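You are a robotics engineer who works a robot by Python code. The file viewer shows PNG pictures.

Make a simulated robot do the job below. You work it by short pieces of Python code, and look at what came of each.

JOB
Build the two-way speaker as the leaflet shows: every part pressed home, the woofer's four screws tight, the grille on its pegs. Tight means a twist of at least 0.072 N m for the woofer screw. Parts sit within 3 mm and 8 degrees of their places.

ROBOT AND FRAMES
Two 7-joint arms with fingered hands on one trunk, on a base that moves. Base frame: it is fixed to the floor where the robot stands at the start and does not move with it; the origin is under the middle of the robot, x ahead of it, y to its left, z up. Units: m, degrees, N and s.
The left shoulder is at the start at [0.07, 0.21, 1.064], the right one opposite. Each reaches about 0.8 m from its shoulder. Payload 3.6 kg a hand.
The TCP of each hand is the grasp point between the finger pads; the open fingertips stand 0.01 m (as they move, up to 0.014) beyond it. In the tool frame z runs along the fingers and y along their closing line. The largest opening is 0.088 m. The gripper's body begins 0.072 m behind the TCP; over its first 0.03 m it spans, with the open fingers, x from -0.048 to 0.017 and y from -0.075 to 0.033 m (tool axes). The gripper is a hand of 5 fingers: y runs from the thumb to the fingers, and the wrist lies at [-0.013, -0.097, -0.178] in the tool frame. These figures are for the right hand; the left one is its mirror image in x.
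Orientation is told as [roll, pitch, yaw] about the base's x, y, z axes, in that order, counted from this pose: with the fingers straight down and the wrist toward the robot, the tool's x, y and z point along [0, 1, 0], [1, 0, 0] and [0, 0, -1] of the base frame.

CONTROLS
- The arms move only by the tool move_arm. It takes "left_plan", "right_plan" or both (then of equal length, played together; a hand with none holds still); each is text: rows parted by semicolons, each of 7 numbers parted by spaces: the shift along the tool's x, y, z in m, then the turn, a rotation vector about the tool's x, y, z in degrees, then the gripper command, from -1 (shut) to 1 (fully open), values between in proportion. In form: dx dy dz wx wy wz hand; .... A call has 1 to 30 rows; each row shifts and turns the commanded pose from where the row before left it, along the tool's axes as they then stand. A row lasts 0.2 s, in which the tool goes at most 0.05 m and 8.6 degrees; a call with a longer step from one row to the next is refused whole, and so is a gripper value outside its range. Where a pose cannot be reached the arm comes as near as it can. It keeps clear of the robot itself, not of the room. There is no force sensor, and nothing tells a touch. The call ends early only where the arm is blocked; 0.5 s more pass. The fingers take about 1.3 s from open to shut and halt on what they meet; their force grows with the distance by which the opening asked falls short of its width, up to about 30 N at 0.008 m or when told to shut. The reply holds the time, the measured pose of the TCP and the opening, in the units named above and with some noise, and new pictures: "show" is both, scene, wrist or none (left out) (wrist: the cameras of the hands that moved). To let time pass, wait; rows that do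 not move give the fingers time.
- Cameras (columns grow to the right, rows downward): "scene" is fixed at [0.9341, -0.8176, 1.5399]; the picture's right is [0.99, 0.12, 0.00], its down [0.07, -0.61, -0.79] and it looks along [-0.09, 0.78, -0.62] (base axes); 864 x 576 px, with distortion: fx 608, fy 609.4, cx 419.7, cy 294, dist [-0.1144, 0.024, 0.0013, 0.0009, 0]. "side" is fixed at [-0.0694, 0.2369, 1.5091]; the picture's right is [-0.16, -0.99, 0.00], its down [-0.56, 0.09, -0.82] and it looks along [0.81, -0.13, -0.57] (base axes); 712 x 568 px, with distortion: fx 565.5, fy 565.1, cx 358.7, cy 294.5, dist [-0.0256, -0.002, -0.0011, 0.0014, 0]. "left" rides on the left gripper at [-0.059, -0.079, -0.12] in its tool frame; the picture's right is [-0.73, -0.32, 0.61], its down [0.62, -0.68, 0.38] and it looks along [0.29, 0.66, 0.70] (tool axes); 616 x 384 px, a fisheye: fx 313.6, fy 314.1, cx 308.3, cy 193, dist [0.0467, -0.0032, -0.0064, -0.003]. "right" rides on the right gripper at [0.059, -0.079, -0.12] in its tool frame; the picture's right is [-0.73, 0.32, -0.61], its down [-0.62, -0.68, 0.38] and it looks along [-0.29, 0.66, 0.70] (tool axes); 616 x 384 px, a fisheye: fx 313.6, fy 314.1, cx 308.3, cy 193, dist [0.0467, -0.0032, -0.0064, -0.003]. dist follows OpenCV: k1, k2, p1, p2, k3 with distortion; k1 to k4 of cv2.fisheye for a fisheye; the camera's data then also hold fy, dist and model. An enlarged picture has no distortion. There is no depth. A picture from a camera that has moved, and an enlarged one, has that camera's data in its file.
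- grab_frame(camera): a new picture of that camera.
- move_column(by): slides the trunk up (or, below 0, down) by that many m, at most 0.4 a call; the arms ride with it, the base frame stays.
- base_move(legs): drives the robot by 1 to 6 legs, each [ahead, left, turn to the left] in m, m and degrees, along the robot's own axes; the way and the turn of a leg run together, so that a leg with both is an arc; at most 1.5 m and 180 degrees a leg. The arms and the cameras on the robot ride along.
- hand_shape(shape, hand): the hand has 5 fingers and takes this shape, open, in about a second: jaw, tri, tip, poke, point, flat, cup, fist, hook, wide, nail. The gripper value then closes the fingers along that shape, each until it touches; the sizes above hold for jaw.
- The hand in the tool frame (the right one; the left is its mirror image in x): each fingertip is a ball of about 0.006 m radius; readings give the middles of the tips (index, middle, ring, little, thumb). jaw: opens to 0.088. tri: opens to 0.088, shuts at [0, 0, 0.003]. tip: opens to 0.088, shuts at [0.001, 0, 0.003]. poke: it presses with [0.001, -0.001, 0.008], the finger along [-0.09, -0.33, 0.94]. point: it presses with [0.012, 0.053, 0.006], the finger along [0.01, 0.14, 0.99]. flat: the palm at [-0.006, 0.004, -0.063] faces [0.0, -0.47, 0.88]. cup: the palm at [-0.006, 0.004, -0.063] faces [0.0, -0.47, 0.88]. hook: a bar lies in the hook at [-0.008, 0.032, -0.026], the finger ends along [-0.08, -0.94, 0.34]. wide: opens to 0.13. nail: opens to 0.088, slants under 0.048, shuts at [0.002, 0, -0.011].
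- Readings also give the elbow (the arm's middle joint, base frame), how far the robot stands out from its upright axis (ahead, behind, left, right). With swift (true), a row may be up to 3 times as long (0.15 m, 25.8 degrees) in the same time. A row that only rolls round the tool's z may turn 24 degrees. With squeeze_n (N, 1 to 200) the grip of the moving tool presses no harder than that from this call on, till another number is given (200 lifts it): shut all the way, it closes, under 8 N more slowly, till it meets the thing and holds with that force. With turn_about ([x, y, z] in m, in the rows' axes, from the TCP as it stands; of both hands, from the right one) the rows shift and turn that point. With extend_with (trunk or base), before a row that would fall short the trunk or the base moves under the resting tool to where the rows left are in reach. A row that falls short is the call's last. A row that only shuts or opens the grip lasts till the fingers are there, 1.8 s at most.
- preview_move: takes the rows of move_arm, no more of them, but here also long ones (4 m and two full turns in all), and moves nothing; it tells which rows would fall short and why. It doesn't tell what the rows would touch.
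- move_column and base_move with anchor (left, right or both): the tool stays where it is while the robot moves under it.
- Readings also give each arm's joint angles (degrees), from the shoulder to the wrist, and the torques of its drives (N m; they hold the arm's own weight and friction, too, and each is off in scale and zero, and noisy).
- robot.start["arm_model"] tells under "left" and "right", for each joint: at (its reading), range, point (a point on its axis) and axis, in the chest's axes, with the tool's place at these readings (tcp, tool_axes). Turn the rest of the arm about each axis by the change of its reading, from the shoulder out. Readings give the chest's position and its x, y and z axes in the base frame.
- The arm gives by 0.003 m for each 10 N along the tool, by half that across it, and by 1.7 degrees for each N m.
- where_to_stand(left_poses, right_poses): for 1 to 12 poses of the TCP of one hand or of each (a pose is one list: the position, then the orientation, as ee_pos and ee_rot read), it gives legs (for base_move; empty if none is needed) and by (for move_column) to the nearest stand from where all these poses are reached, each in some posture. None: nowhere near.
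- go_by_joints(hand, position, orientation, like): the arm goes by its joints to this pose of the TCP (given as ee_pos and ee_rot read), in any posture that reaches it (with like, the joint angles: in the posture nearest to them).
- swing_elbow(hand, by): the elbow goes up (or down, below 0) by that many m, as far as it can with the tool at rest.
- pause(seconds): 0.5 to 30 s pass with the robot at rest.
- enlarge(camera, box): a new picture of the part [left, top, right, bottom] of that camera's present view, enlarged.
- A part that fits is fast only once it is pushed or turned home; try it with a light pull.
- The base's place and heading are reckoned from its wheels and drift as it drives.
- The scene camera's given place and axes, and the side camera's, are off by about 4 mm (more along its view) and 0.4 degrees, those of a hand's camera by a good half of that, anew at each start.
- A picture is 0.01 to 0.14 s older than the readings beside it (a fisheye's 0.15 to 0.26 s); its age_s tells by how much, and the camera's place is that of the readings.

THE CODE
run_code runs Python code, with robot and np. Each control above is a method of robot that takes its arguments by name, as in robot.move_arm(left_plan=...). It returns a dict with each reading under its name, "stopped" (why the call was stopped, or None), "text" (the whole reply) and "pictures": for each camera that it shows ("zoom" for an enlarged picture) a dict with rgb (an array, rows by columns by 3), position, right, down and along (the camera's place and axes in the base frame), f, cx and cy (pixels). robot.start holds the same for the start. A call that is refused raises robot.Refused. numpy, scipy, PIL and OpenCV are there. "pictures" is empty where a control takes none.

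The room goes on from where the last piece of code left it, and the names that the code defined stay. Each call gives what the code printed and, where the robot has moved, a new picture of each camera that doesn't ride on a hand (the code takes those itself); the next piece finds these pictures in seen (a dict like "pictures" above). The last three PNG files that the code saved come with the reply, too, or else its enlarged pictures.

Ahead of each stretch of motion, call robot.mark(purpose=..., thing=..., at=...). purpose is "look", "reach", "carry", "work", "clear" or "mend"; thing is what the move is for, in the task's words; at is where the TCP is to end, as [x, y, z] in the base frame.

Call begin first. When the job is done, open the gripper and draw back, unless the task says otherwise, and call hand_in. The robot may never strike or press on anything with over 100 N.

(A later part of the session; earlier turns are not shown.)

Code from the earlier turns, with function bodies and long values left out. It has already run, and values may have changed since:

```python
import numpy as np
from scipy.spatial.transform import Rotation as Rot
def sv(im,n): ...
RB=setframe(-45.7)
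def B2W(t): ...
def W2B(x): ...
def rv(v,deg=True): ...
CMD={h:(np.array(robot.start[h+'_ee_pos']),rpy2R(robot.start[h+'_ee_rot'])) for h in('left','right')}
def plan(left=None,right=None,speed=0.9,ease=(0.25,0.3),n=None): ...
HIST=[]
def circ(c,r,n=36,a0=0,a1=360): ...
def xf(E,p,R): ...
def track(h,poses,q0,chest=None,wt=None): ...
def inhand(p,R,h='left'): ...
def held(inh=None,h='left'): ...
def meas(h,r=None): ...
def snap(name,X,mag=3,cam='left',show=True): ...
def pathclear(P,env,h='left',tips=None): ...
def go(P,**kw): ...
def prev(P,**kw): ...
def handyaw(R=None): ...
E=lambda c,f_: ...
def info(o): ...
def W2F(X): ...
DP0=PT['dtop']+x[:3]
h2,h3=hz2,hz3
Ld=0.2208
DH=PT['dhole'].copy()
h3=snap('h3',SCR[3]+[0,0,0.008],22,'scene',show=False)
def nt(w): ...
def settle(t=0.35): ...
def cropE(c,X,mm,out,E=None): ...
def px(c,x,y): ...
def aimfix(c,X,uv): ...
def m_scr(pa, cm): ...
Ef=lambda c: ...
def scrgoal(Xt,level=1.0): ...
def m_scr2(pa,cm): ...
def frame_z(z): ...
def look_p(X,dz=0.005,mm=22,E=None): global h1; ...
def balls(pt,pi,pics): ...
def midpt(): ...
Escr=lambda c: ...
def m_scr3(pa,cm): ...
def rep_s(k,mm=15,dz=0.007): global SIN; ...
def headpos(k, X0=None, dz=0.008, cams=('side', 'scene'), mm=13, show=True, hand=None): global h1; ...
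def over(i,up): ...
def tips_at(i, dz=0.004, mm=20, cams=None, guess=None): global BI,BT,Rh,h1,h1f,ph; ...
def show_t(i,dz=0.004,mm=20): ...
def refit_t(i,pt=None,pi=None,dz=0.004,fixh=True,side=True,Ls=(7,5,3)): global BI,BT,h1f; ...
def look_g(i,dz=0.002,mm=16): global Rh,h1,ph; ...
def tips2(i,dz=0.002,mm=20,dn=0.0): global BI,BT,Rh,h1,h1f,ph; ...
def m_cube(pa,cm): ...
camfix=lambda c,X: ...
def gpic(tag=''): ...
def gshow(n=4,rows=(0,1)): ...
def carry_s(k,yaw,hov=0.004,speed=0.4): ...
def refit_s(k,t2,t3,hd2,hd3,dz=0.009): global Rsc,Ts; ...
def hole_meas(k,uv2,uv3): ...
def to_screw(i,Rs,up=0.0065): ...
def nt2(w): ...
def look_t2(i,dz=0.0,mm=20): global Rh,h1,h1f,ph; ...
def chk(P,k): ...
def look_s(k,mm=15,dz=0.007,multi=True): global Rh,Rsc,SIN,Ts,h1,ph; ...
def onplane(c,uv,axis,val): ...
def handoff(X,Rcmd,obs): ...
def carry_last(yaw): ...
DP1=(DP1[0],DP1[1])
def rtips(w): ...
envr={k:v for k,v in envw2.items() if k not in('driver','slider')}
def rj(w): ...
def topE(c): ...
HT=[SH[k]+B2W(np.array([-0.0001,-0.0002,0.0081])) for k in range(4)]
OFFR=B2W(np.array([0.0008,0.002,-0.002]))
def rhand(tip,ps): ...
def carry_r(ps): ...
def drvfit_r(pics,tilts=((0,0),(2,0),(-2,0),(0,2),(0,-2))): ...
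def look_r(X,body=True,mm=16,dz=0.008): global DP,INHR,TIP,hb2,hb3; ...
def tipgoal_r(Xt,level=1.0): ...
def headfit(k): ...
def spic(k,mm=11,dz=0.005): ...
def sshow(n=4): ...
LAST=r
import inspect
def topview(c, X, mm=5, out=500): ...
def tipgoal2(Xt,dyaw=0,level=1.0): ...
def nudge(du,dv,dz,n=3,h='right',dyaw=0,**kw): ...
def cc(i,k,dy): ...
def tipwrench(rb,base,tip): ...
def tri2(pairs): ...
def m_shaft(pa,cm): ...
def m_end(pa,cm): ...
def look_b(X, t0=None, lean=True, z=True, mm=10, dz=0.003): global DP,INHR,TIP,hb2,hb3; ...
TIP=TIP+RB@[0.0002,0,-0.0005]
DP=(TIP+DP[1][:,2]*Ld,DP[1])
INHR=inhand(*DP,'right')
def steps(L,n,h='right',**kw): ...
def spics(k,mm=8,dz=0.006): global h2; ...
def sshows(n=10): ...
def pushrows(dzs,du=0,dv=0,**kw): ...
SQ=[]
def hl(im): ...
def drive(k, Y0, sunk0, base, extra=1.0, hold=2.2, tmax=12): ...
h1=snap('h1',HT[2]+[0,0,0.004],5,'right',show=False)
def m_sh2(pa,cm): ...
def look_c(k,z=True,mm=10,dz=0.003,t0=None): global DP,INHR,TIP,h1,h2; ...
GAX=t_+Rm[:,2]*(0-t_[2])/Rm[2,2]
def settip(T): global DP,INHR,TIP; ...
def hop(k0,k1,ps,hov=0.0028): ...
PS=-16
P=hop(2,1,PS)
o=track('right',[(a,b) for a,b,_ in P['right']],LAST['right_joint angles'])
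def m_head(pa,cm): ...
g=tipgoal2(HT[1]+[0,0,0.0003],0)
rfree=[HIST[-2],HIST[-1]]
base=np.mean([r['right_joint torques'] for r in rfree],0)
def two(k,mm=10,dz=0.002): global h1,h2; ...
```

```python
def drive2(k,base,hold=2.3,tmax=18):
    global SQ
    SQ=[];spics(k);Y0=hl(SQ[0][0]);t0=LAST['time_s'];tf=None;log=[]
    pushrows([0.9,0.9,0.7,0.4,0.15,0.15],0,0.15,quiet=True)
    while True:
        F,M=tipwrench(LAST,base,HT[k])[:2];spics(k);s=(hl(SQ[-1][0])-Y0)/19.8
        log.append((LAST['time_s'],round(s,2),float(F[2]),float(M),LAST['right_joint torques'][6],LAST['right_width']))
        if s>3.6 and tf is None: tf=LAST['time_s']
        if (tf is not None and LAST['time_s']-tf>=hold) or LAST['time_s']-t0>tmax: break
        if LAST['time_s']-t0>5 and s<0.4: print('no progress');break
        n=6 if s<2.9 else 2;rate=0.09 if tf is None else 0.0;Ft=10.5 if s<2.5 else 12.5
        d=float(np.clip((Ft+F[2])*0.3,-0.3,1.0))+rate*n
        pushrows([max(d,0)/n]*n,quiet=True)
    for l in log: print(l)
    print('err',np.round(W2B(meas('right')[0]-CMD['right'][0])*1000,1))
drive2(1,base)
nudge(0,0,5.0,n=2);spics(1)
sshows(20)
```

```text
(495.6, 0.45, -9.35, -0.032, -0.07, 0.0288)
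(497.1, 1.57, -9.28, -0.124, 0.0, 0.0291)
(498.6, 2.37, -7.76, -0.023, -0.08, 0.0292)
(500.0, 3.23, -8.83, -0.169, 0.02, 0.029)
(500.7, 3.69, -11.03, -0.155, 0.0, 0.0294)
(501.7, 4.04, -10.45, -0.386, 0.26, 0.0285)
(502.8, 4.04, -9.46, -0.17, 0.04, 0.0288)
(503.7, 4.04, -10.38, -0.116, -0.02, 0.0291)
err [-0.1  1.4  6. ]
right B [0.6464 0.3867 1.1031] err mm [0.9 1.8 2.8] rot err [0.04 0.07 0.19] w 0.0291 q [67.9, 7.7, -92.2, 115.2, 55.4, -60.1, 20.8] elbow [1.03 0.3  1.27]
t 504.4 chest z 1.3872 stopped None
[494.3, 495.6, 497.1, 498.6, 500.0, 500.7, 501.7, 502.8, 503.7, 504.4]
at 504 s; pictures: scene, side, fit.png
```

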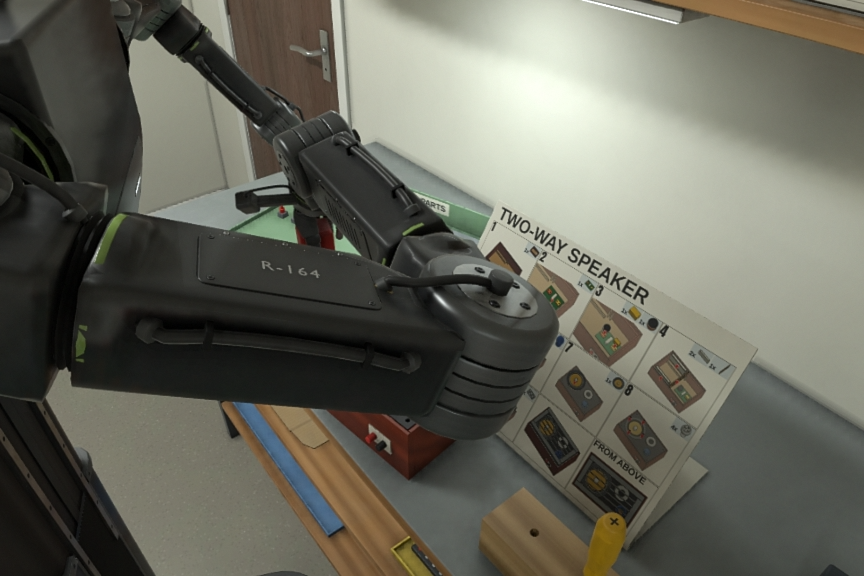

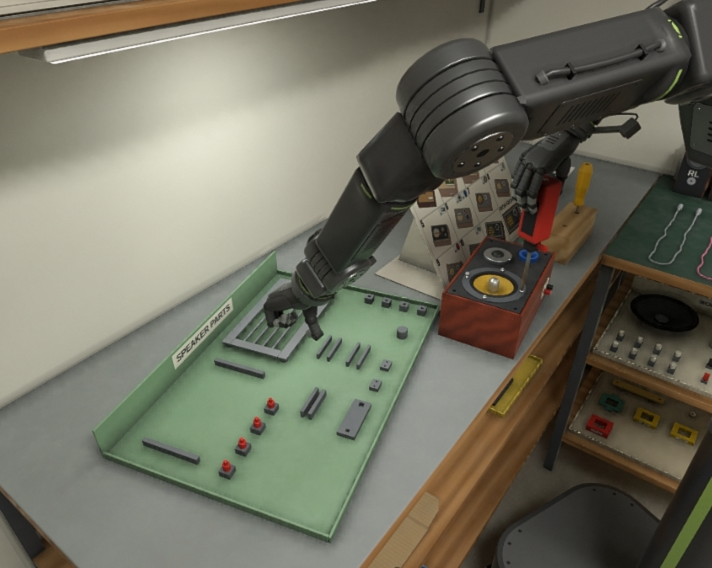

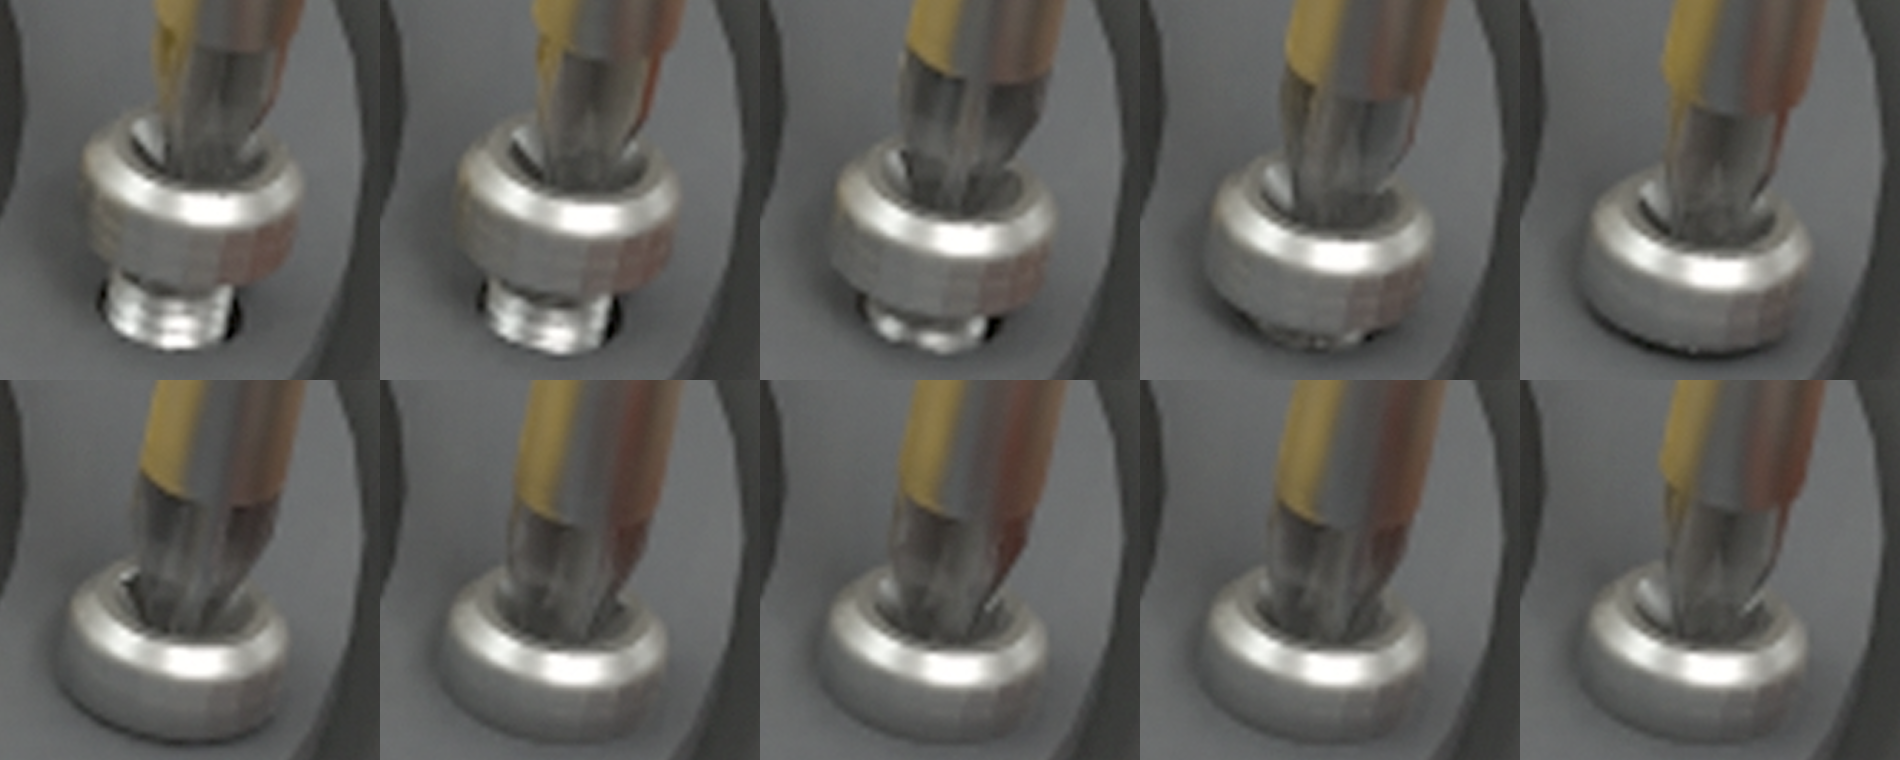

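```python
HT[1]=HT[1]-[0,0,0.00395]
INHR=(np.array([-0.0071,-0.0019,-0.0423]),INHR[1])
settip(HT[1]+RB@[0,-0.0002,-0.002])
def hop(k0,k1,ps,hov=0.0028,up=0.011,n=8):
    pc,Rc=CMD['right'];g=rhand(HT[k1]+[0,0,hov],ps);top=g[0][2]+up
    a=pc*0.8+g[0]*0.2;a[2]=top;b=pc*0.2+g[0]*0.8;b[2]=top
    Rm_=lambda t:rv(Rot.from_matrix(g[1]@Rc.T).as_rotvec()*t,False)@Rc
    w=[(pc+[0,0,0.011],Rc),(a,Rm_(0.2)),(b,Rm_(0.8)),(g[0]+[0,0,0.006],g[1]),g]
    P=plan(right=w,n=n)
    for p,R,_ in P['right']:
        t=p+OFFR+R@INHR[0]-(R@INHR[1])[:,2]*Ld;print(np.round(W2F(t)*1000,1),end='')
    print();return P
P=hop(1,3,PS,hov=0.0006,up=0.02,n=10)
o=track('right',[(a,b) for a,b,_ in P['right']],LAST['right_joint angles']);print(info(o),np.round(W2B(o[-1][1]),3))
robot.mark(purpose='carry',thing='driver to the fourth woofer screw',at=[float(x) for x in P['right'][-1][0]])
go(P)
two(3,dz=0.003)
```

```text
lean [0.1  0.01] top in tool [ -7.1  -1.9 -42.2] yaw -15.808546609405255
[-54.7 -53.3   5.6][-54.8 -50.5  19. ][-54.8 -37.6  30.2][-54.8 -20.5  31.7][-54.8  -3.2  31.7][-54.8  14.1  31.7][-54.8  31.4  31.7][-54.8  46.9  26. ][-54.8  53.1  16.2][-54.8  53.1  11.7]
n10 [71, -1, -88, 89, 70, -56, 1] err0.1 q6[-61,-56] dq5 q4max115 [0.98  0.322 1.289]
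right B [0.6327 0.4925 1.1132] err mm [0.8 2.3 1.5] rot err [-0.04  0.2  -0.14] w 0.0286 q [70.7, -1.1, -87.1, 90.2, 69.4, -56.5, 1.6] elbow [0.98 0.32 1.29]
t 506.9 chest z 1.3864 stopped None
at 507 s; pictures: scene, side, fit.png
```

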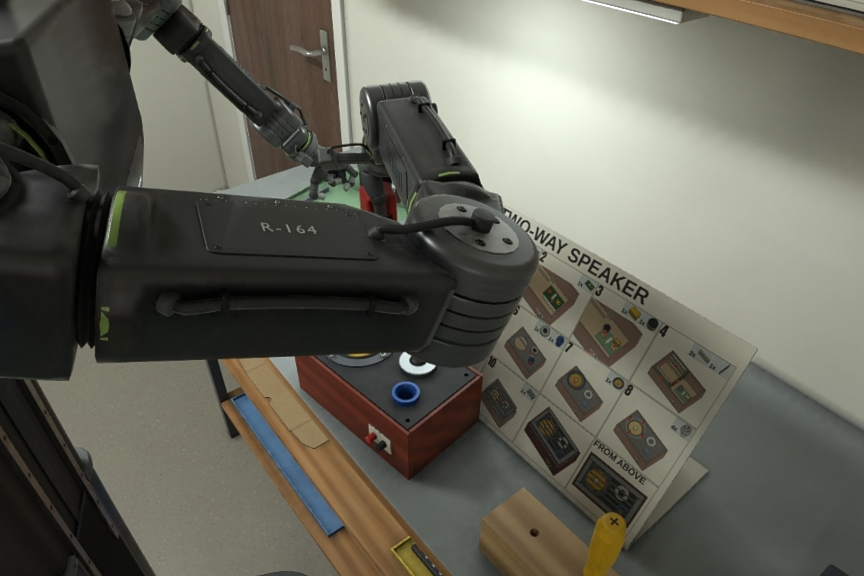

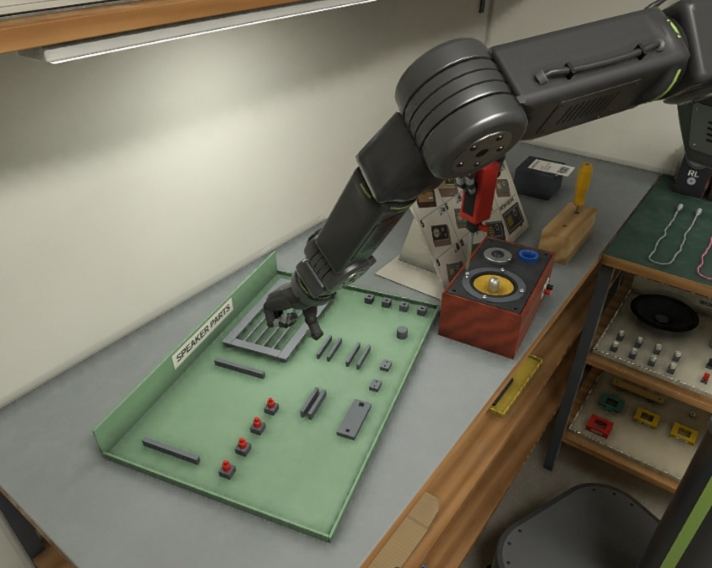

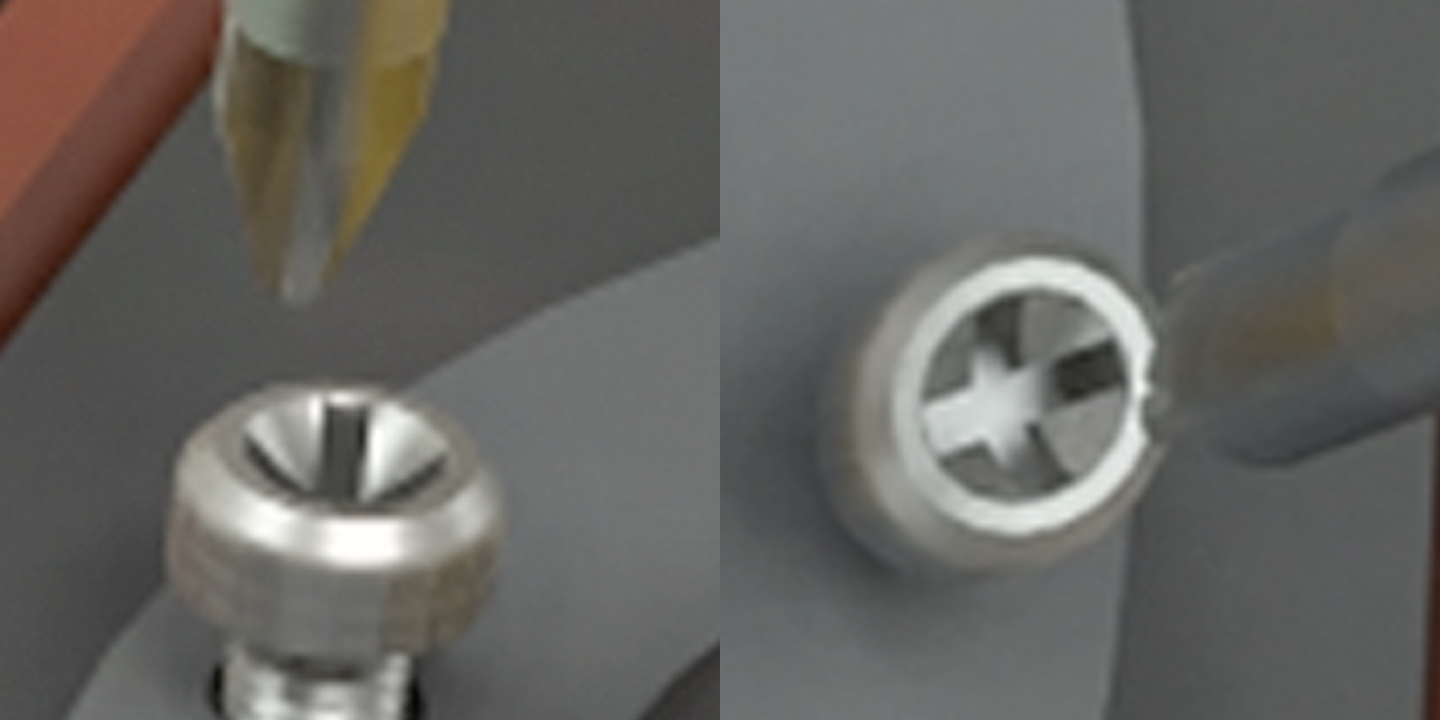

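```python
robot.mark(purpose='work',thing='fourth woofer screw',at=[float(x) for x in CMD['right'][0]-[0,0,0.014]])
nudge(-0.2,-2.05,-4.4)
two(3,dz=0.003)
```

```text
right B [0.6321 0.4906 1.1079] err mm [0.4 2.5 0.6] rot err [-0.    0.13 -0.03] w 0.0286 q [70.1, -1.0, -87.5, 90.3, 68.8, -56.1, 1.7] elbow [0.98 0.32 1.28]
t 507.8 chest z 1.3864 stopped None
at 508 s; pictures: scene, side, fit.png
```

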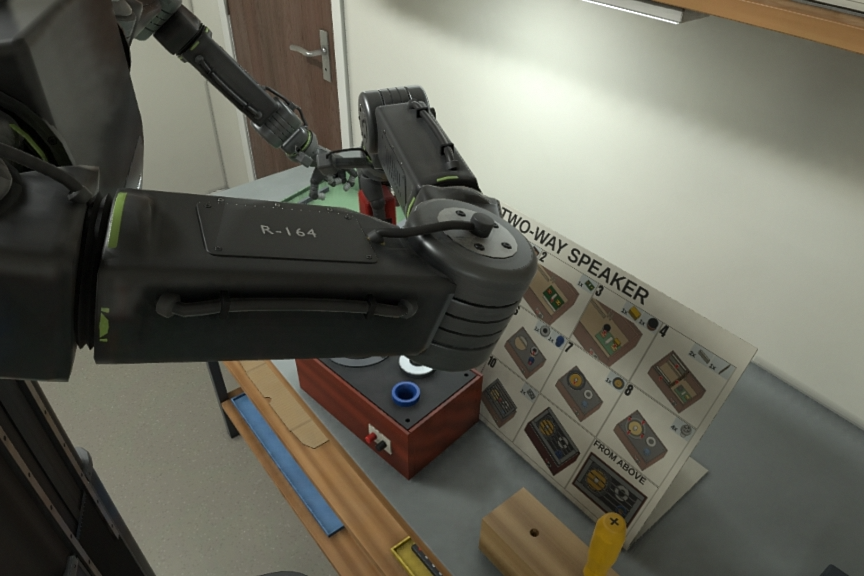

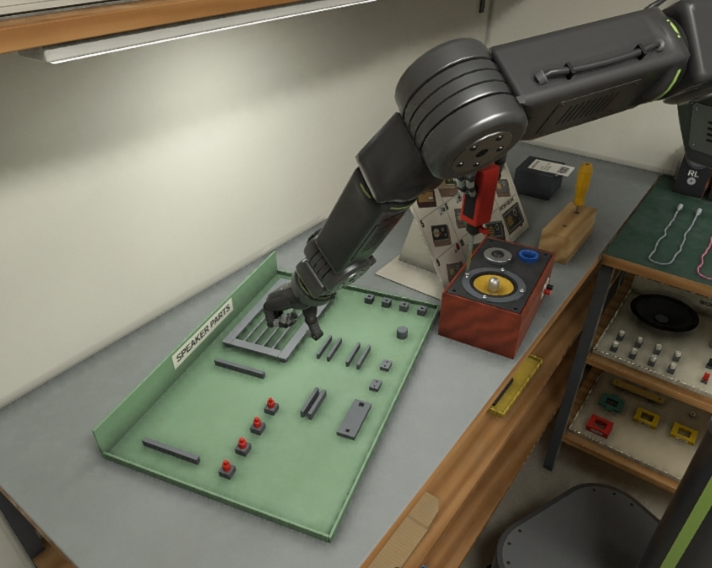

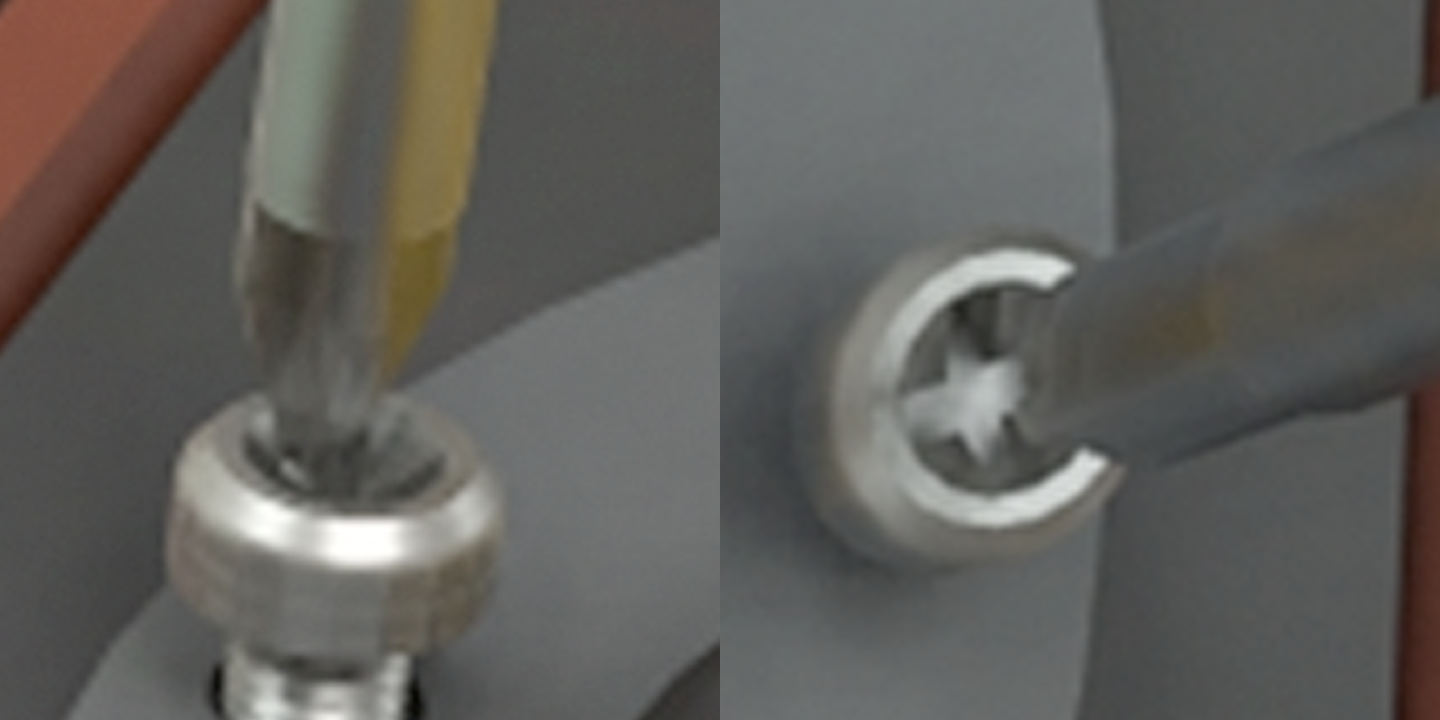

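```python
rfree=[HIST[-2],HIST[-1]]
steps([(-0.25,-0.65,-0.4),(-0.25,-0.65,-2.6)],4)
base=np.mean([r['right_joint torques'] for r in rfree],0);print(tipwrench(LAST,base,HT[3])[:2])
two(3,dz=0.003)
```

```text
right B [0.6324 0.4899 1.1066] err mm [1.  2.3 1.9] rot err [ 0.08  0.14 -0.09] w 0.0286 q [70.0, -1.1, -87.6, 90.2, 68.6, -56.1, 1.8] elbow [0.99 0.32 1.28]
t 508.9 chest z 1.3864 stopped None
(array([-0.22,  0.18, -1.63]), np.float64(0.043))
at 509 s; pictures: scene, side, fit.png
```

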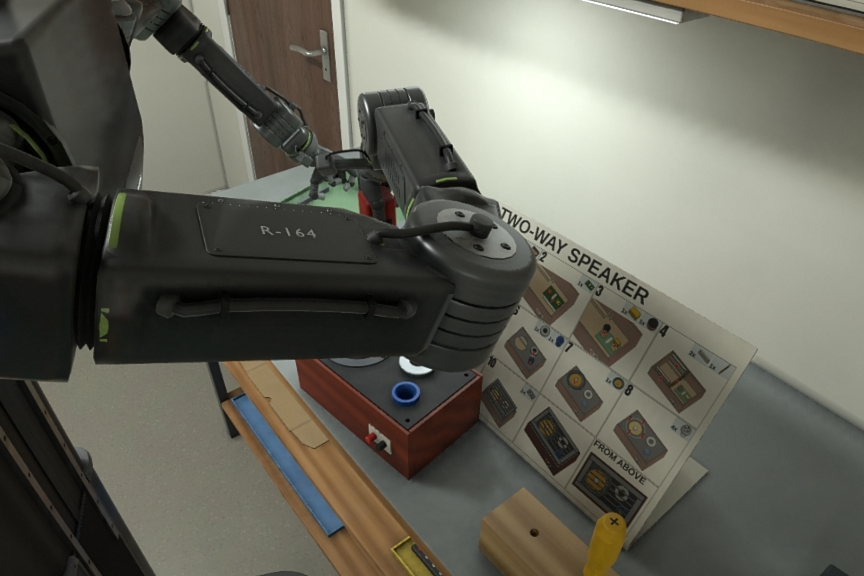

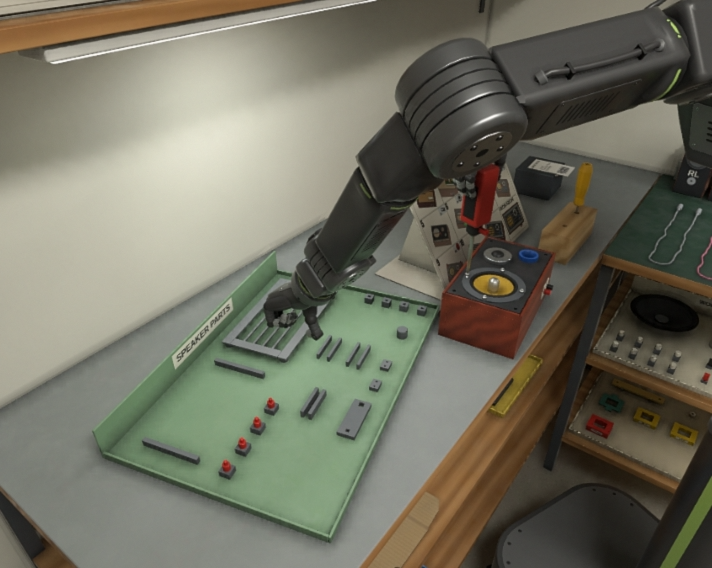

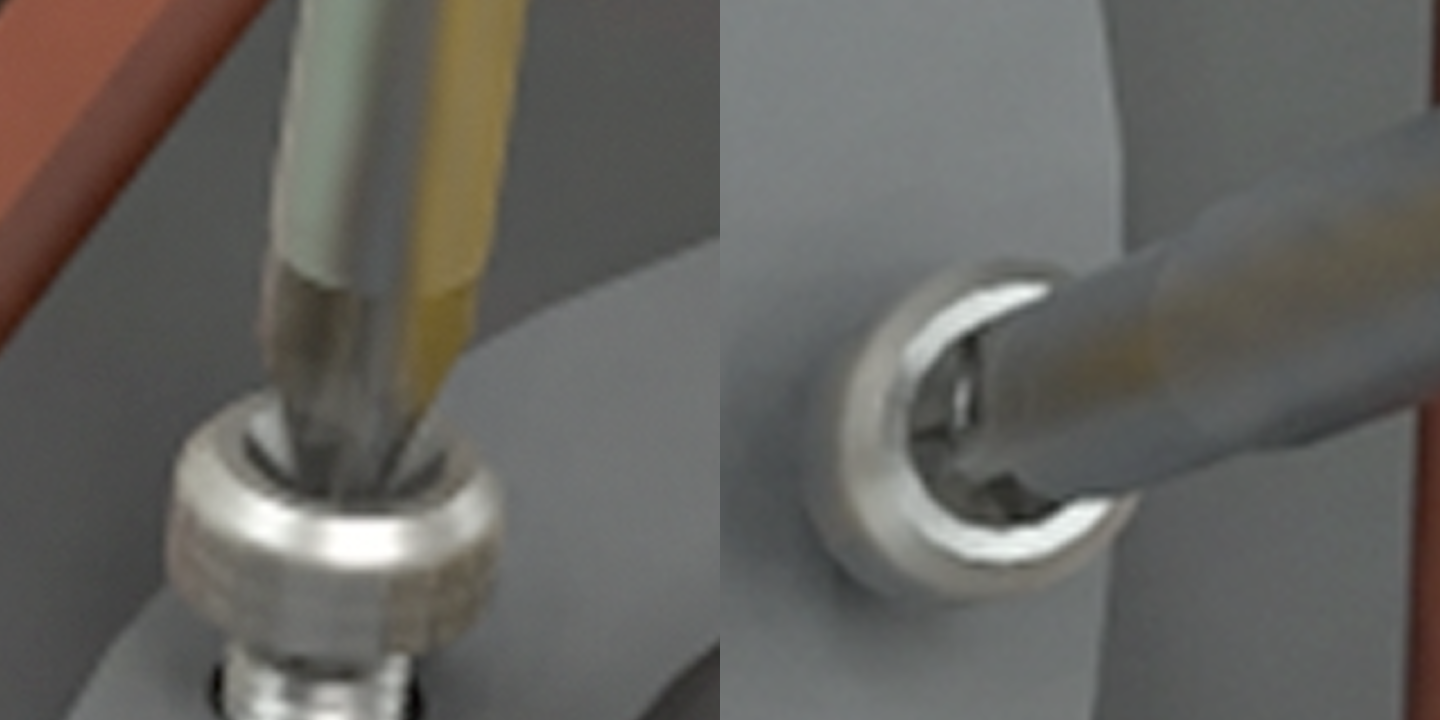

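```python
drive2(3,base)
nudge(0,0,5.0,n=2);spics(3)
sshows(20)
```

```text
(510.3, 0.05, -9.09, 0.056, -0.1, 0.0291)
(511.7, 0.45, -6.36, 0.068, -0.08, 0.0291)
(513.4, 1.26, -8.41, -0.062, -0.01, 0.0291)
(514.7, 2.07, -7.76, 0.09, -0.09, 0.0291)
(516.0, 2.98, -9.57, 0.04, -0.08, 0.0293)
(516.9, 3.69, -9.6, 0.07, -0.06, 0.0293)
(517.7, 4.04, -9.59, -0.166, 0.07, 0.0281)
(518.5, 4.04, -11.69, 0.004, -0.07, 0.0285)
(519.0, 4.04, -11.41, -0.117, 0.02, 0.0288)
(519.9, 4.04, -9.95, -0.023, -0.03, 0.0288)
err [-0.4  1.   7.1]
right B [0.633  0.4895 1.1009] err mm [1.6 1.8 2.7] rot err [0.05 0.2  0.  ] w 0.0284 q [69.3, -1.0, -87.9, 89.9, 68.1, -55.6, 1.4] elbow [0.98 0.32 1.28]
t 520.8 chest z 1.3865 stopped None
[508.9, 510.3, 511.7, 513.4, 514.7, 516.0, 516.9, 517.7, 518.5, 519.0, 519.9, 520.8]
at 521 s; pictures: scene, side, fit.png
```

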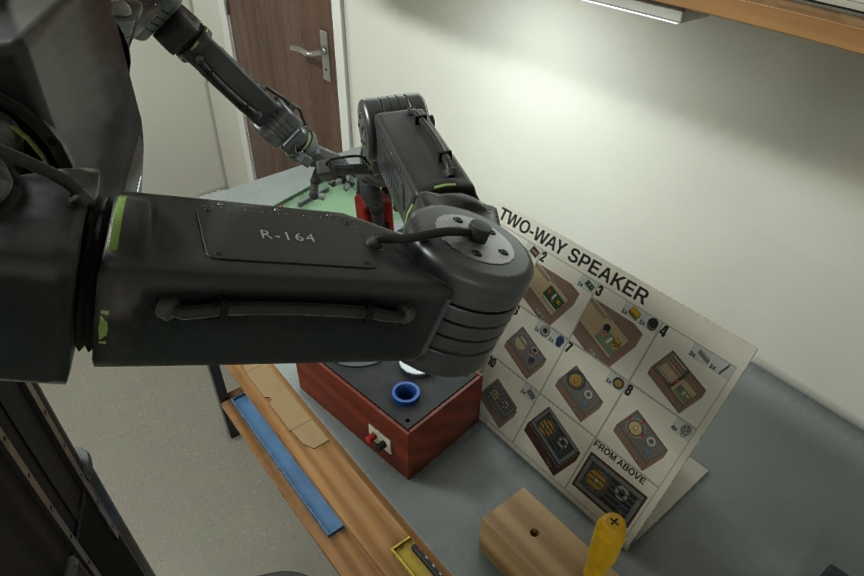

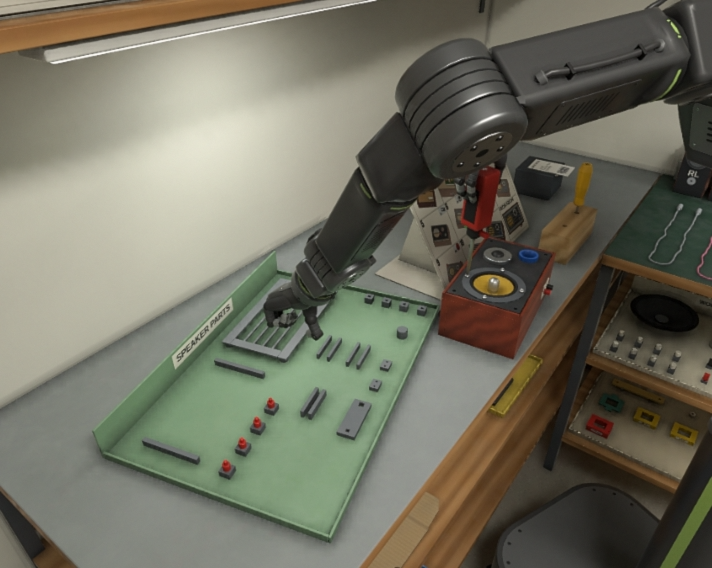

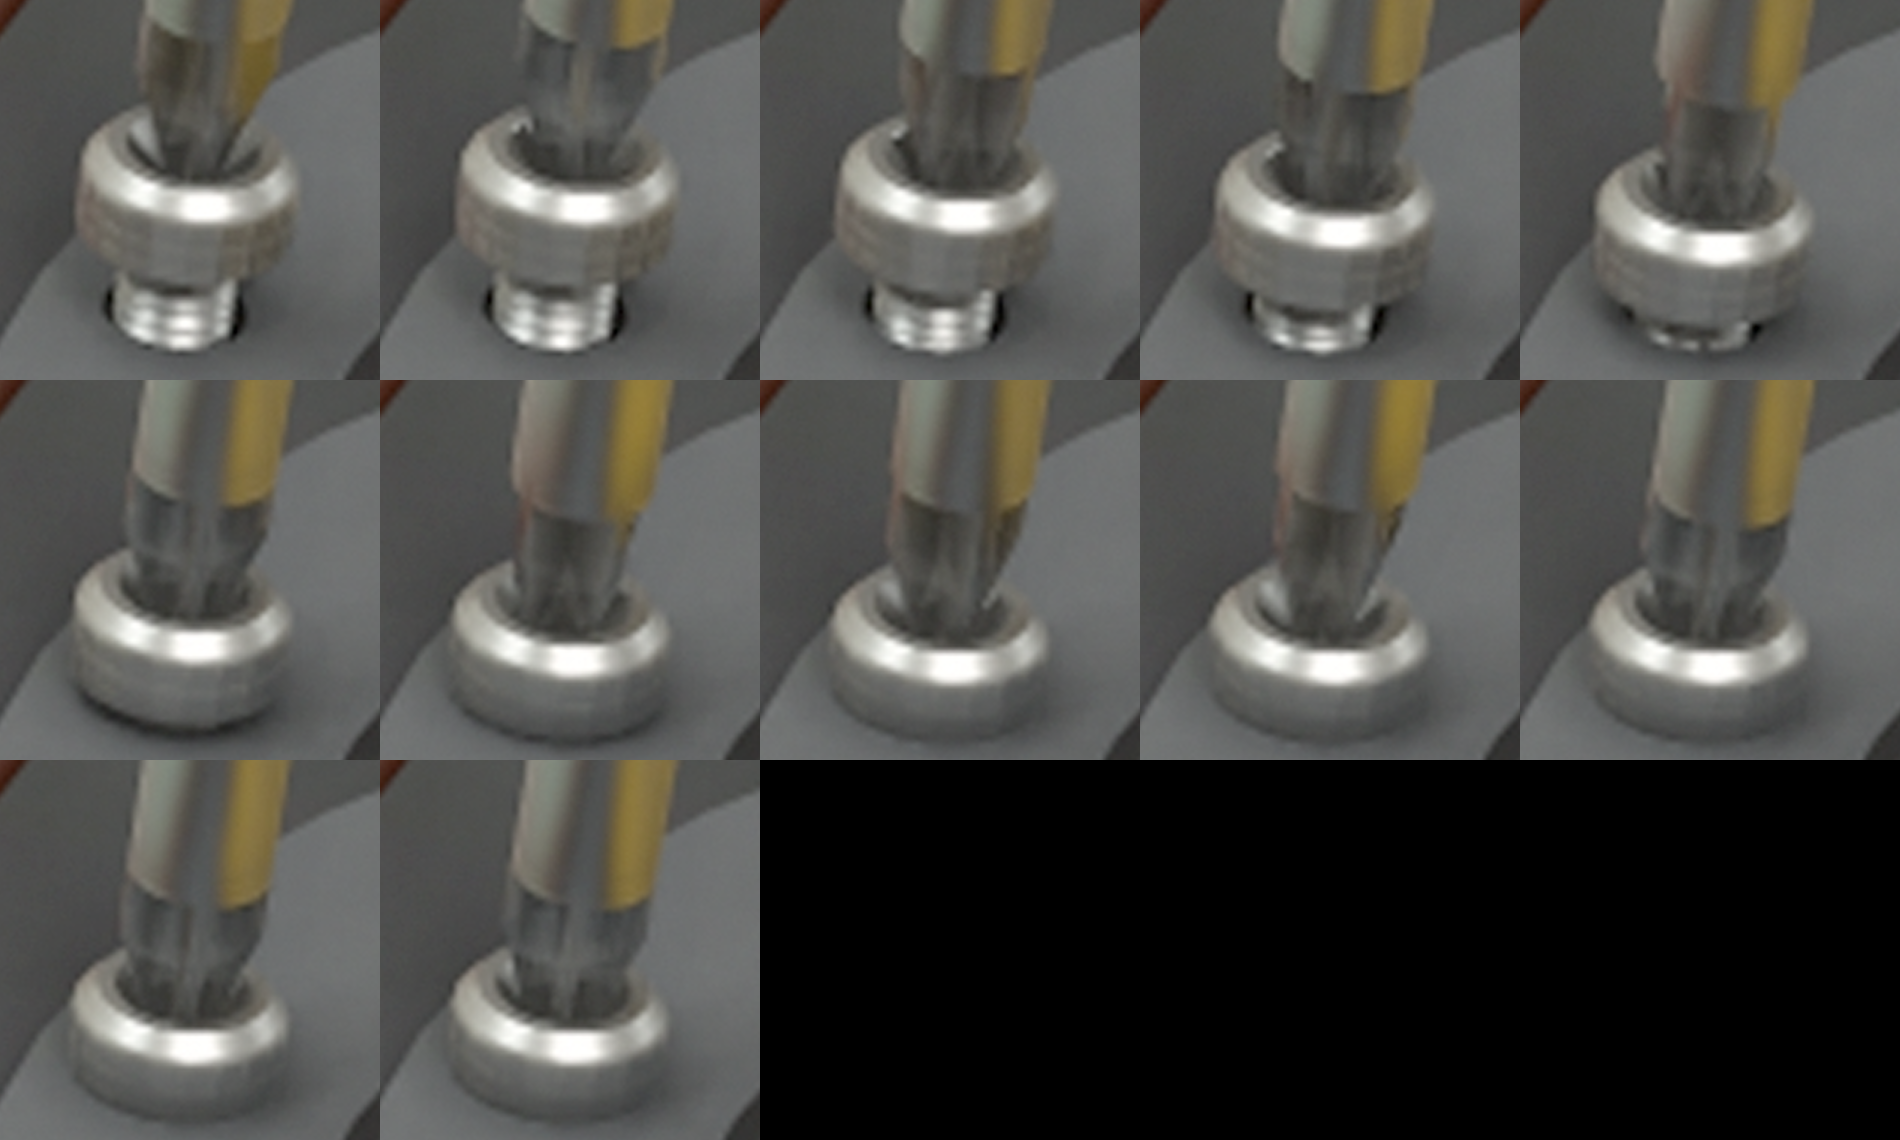

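```python
HT[3]=HT[3]-[0,0,0.00404]
settip(HT[3]+RB@[0,-0.0002,-0.0028])
print('DH',W2B(DH),'DP0',W2B(DP0[0]),handyaw(DP0[1]),W2B(DP0[1][:,2]),'DP1',W2B(DP1[0]),handyaw(DP1[1]),W2B(DP1[1][:,2]))
print([k for k in envr] if isinstance(envr,dict) else (type(envr),len(envr)))
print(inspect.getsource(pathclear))
h2=snap('h2',DH+[0,0,0.0],14,'side',show=False)
h3=snap('h3',DH,8,'scene',show=False)
E=np.vstack([xf(circ((0,0,0),0.0045,16),DH,RB)])
sv(np.hstack([cropE(h2,DH,25,700,E),cropE(h3,DH,25,700,E)]),'a.png')
for r in HIST:
    if 'right_ee_pos' in r and r['time_s']>425 and r['time_s']<449: print(r['time_s'],np.round(W2B(np.array(r['right_ee_pos'])),4),np.round(r['right_ee_rot'],1),np.round(r['right_joint angles']),r['right_width'],round(r['chest position'][2],3))
```

```text
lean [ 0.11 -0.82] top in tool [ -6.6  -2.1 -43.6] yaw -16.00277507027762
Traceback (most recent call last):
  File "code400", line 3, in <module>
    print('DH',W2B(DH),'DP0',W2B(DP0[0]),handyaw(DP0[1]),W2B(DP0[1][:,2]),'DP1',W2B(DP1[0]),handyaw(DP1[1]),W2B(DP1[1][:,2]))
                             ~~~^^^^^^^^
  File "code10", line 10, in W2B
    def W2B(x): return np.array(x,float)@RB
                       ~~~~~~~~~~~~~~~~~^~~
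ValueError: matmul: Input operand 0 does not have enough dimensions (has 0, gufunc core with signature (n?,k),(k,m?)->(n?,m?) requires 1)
at 521 s; pictures: none, as the robot has not moved
```

```python
print('DH',W2B(DH));print(DP0);print(DP1)
print([k for k in envr] if isinstance(envr,dict) else (type(envr),len(envr)))
h2=snap('h2',DH+[0,0,0.0],14,'side',show=False)
h3=snap('h3',DH,8,'scene',show=False)
E=np.vstack([xf(circ((0,0,0),0.0045,16),DH,RB)])
sv(np.hstack([cropE(h2,DH,25,700,E),cropE(h3,DH,25,700,E)]),'a.png')
for r in HIST:
    if 'right_ee_pos' in r and r['time_s']>425 and r['time_s']<449: print(r['time_s'],np.round(W2B(np.array(r['right_ee_pos'])),4),np.round(r['right_ee_rot'],1),np.round(r['right_joint angles']),r['right_width'],round(r['chest position'][2],3))
```

```text
DH [1.0196 0.4364 0.8898]
[ 1.0236 -0.4267  1.0462]
(array([ 1.0261, -0.4252,  1.0463]), array([[ 0.6851,  0.7284,  0.0069],
       [-0.7284,  0.6852,  0.0003],
       [-0.0045, -0.0052,  1.    ]]))
['trayfloor', 'pegs', 'back', 'left', 'leftrim', 'front', 'frontrim', 'right', 'rightrim', 'backrim', 'floor', 'guide-1', 'rail-1', 'guide1', 'rail1', 'res', 'board', 'capin', 'coilin', 'padB', 'padF', 'brace', 'baffle', 'tweeter', 'portin', 'wooferin', 'plug', 'leaflet', 'wedge', 'wall', 'sign', 'shelf', 'block', 'yellow', 'scr2', 'scr3', 'scr0']
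425.1 [0.9397 0.2224 0.9302] [ 0.2  0.  54.1] [  49.   64. -122.  130.  -22.  -48.   87.] 0.0875 1.392
429.7 [0.9401 0.2224 0.9302] [ 0.2  0.  54.1] [  49.   64. -122.  131.  -22.  -48.   87.] 0.0875 1.389
430.7 [0.94   0.2223 0.9302] [ 0.2  0.  54.1] [  49.   64. -122.  131.  -22.  -48.   87.] 0.0875 1.389
432.6 [0.94   0.2223 0.9302] [ 0.2  0.  54.1] [  49.   64. -122.  131.  -22.  -48.   87.] 0.0875 1.389
437.7 [1.0216 0.4329 1.0692] [  0.    0.1 133. ] [  85.   46. -108.   87.  128.  -60.  -88.] 0.0652 1.389
439.1 [1.0207 0.432  1.0068] [  0.   0. 133.] [  76.   43. -107.   80.  126.  -57.  -93.] 0.0652 1.389
441.1 [1.0207 0.4315 1.0068] [  0.   0. 133.] [  76.   43. -107.   80.  126.  -57.  -93.] 0.0335 1.389
445.8 [0.6925 0.4455 1.1264] [ -0.2   0.3 115.9] [ 102.    6. -118.  106.   93.  -25.    3.] 0.0322 1.389
447.2 [0.6924 0.4476 1.1154] [ -0.7   1.3 115.9] [  99.    6. -116.  105.   89.  -28.    4.] 0.0328 1.389
448.7 [0.6907 0.4463 1.1114] [ -0.9   1.1 115.9] [  99.    5. -117.  105.   88.  -27.    5.] 0.0328 1.39
at 521 s; pictures: a.png
```

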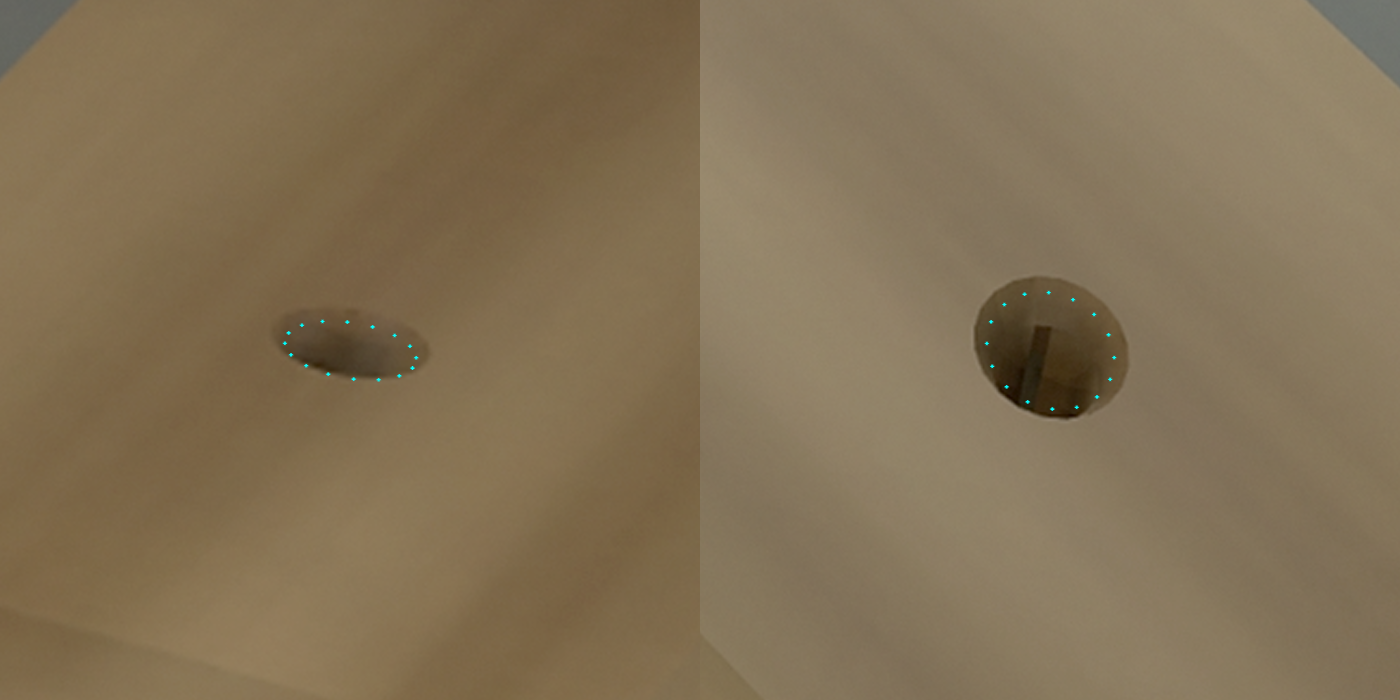

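```python
pc,Rc=CMD['right']
tipw=lambda u,v,z,ps:rhand(B2W([u,v,z]),ps)
w=[(pc+[0,0,0.014],Rc),tipw(0.655,0.492,0.957,-15),tipw(0.75,0.468,0.965,-11),tipw(0.90,0.443,0.955,-4),tipw(1.0,0.4368,0.925,0),rhand(DH+[0,0,0.016],0),rhand(DH+[0,0,0.004],0)]
P=plan(right=w,speed=0.75)
for p,R,_ in P['right']:
    t=p+OFFR+R@INHR[0]-(R@INHR[1])[:,2]*Ld;print(np.round(W2B(t)*1000,0),end='')
print()
o=track('right',[(a,b) for a,b,_ in P['right']],LAST['right_joint angles']);print(info(o),np.round(W2B(o[-1][1]),3))
print(prev(P))
print(pathclear(P,envr,'right',tips=rj(0.033) if callable(rj) else None))
```

```text
[637. 498. 927.][642. 496. 947.][669. 489. 960.][705. 479. 963.][740. 470. 965.][776. 463. 965.][812. 456. 963.][848. 450. 960.][885. 445. 957.][921. 441. 952.][956. 439. 943.][989. 437. 931.][1013.  436.  916.][1020.  436.  900.][1020.  436.  894.]
n15 [63, 49, -75, 91, 107, -70, -72] err0.1 q6[-72,-56] dq9 q4max109 [1.174 0.145 1.292]
every row is in reach
((53.0, 'thumb', 'yellow'), 14)
at 521 s; pictures: scene, side
```

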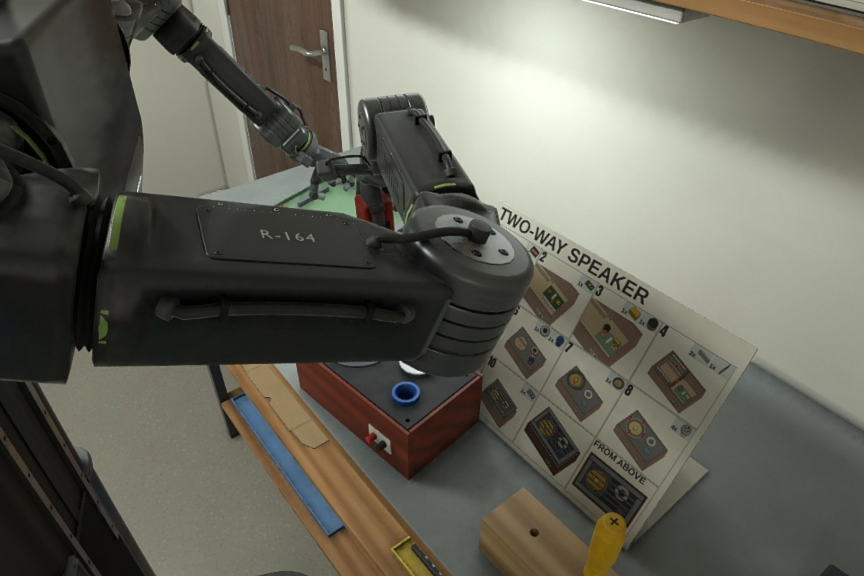

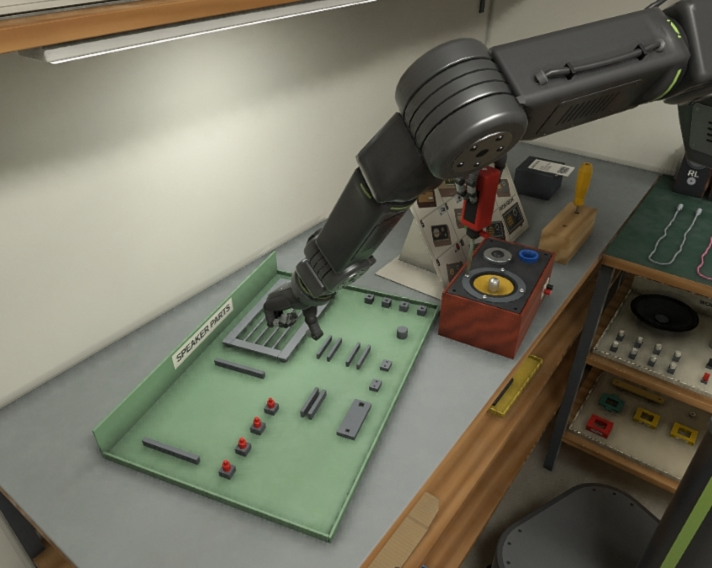

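```python
robot.mark(purpose='carry',thing='driver back to its block',at=[float(x) for x in P['right'][-1][0]])
go(P)
def twoX(X,mm=14,dz=0.004,E=None,hand='right',ms=20,mh=6):
    global h1,h2
    h2=snap('h2',X+[0,0,dz],ms,'side',show=False);h1=snap('h1',X+[0,0,dz],mh,hand,show=False)
    sv(np.hstack([cropE(c,X+[0,0,dz],mm,720,E) for c in(h2,h1)]),'fit.png')
twoX(DH,18,0.006)
```

```text
right B [1.0169 0.4282 1.0741] err mm [0.5 0.5 1.1] rot err [ 0.28  0.06 -0.37] w 0.0261 q [62.9, 49.1, -75.8, 92.1, 106.6, -69.5, -71.0] elbow [1.18 0.14 1.29]
t 524.5 chest z 1.3888 stopped None
at 525 s; pictures: scene, side, fit.png
```

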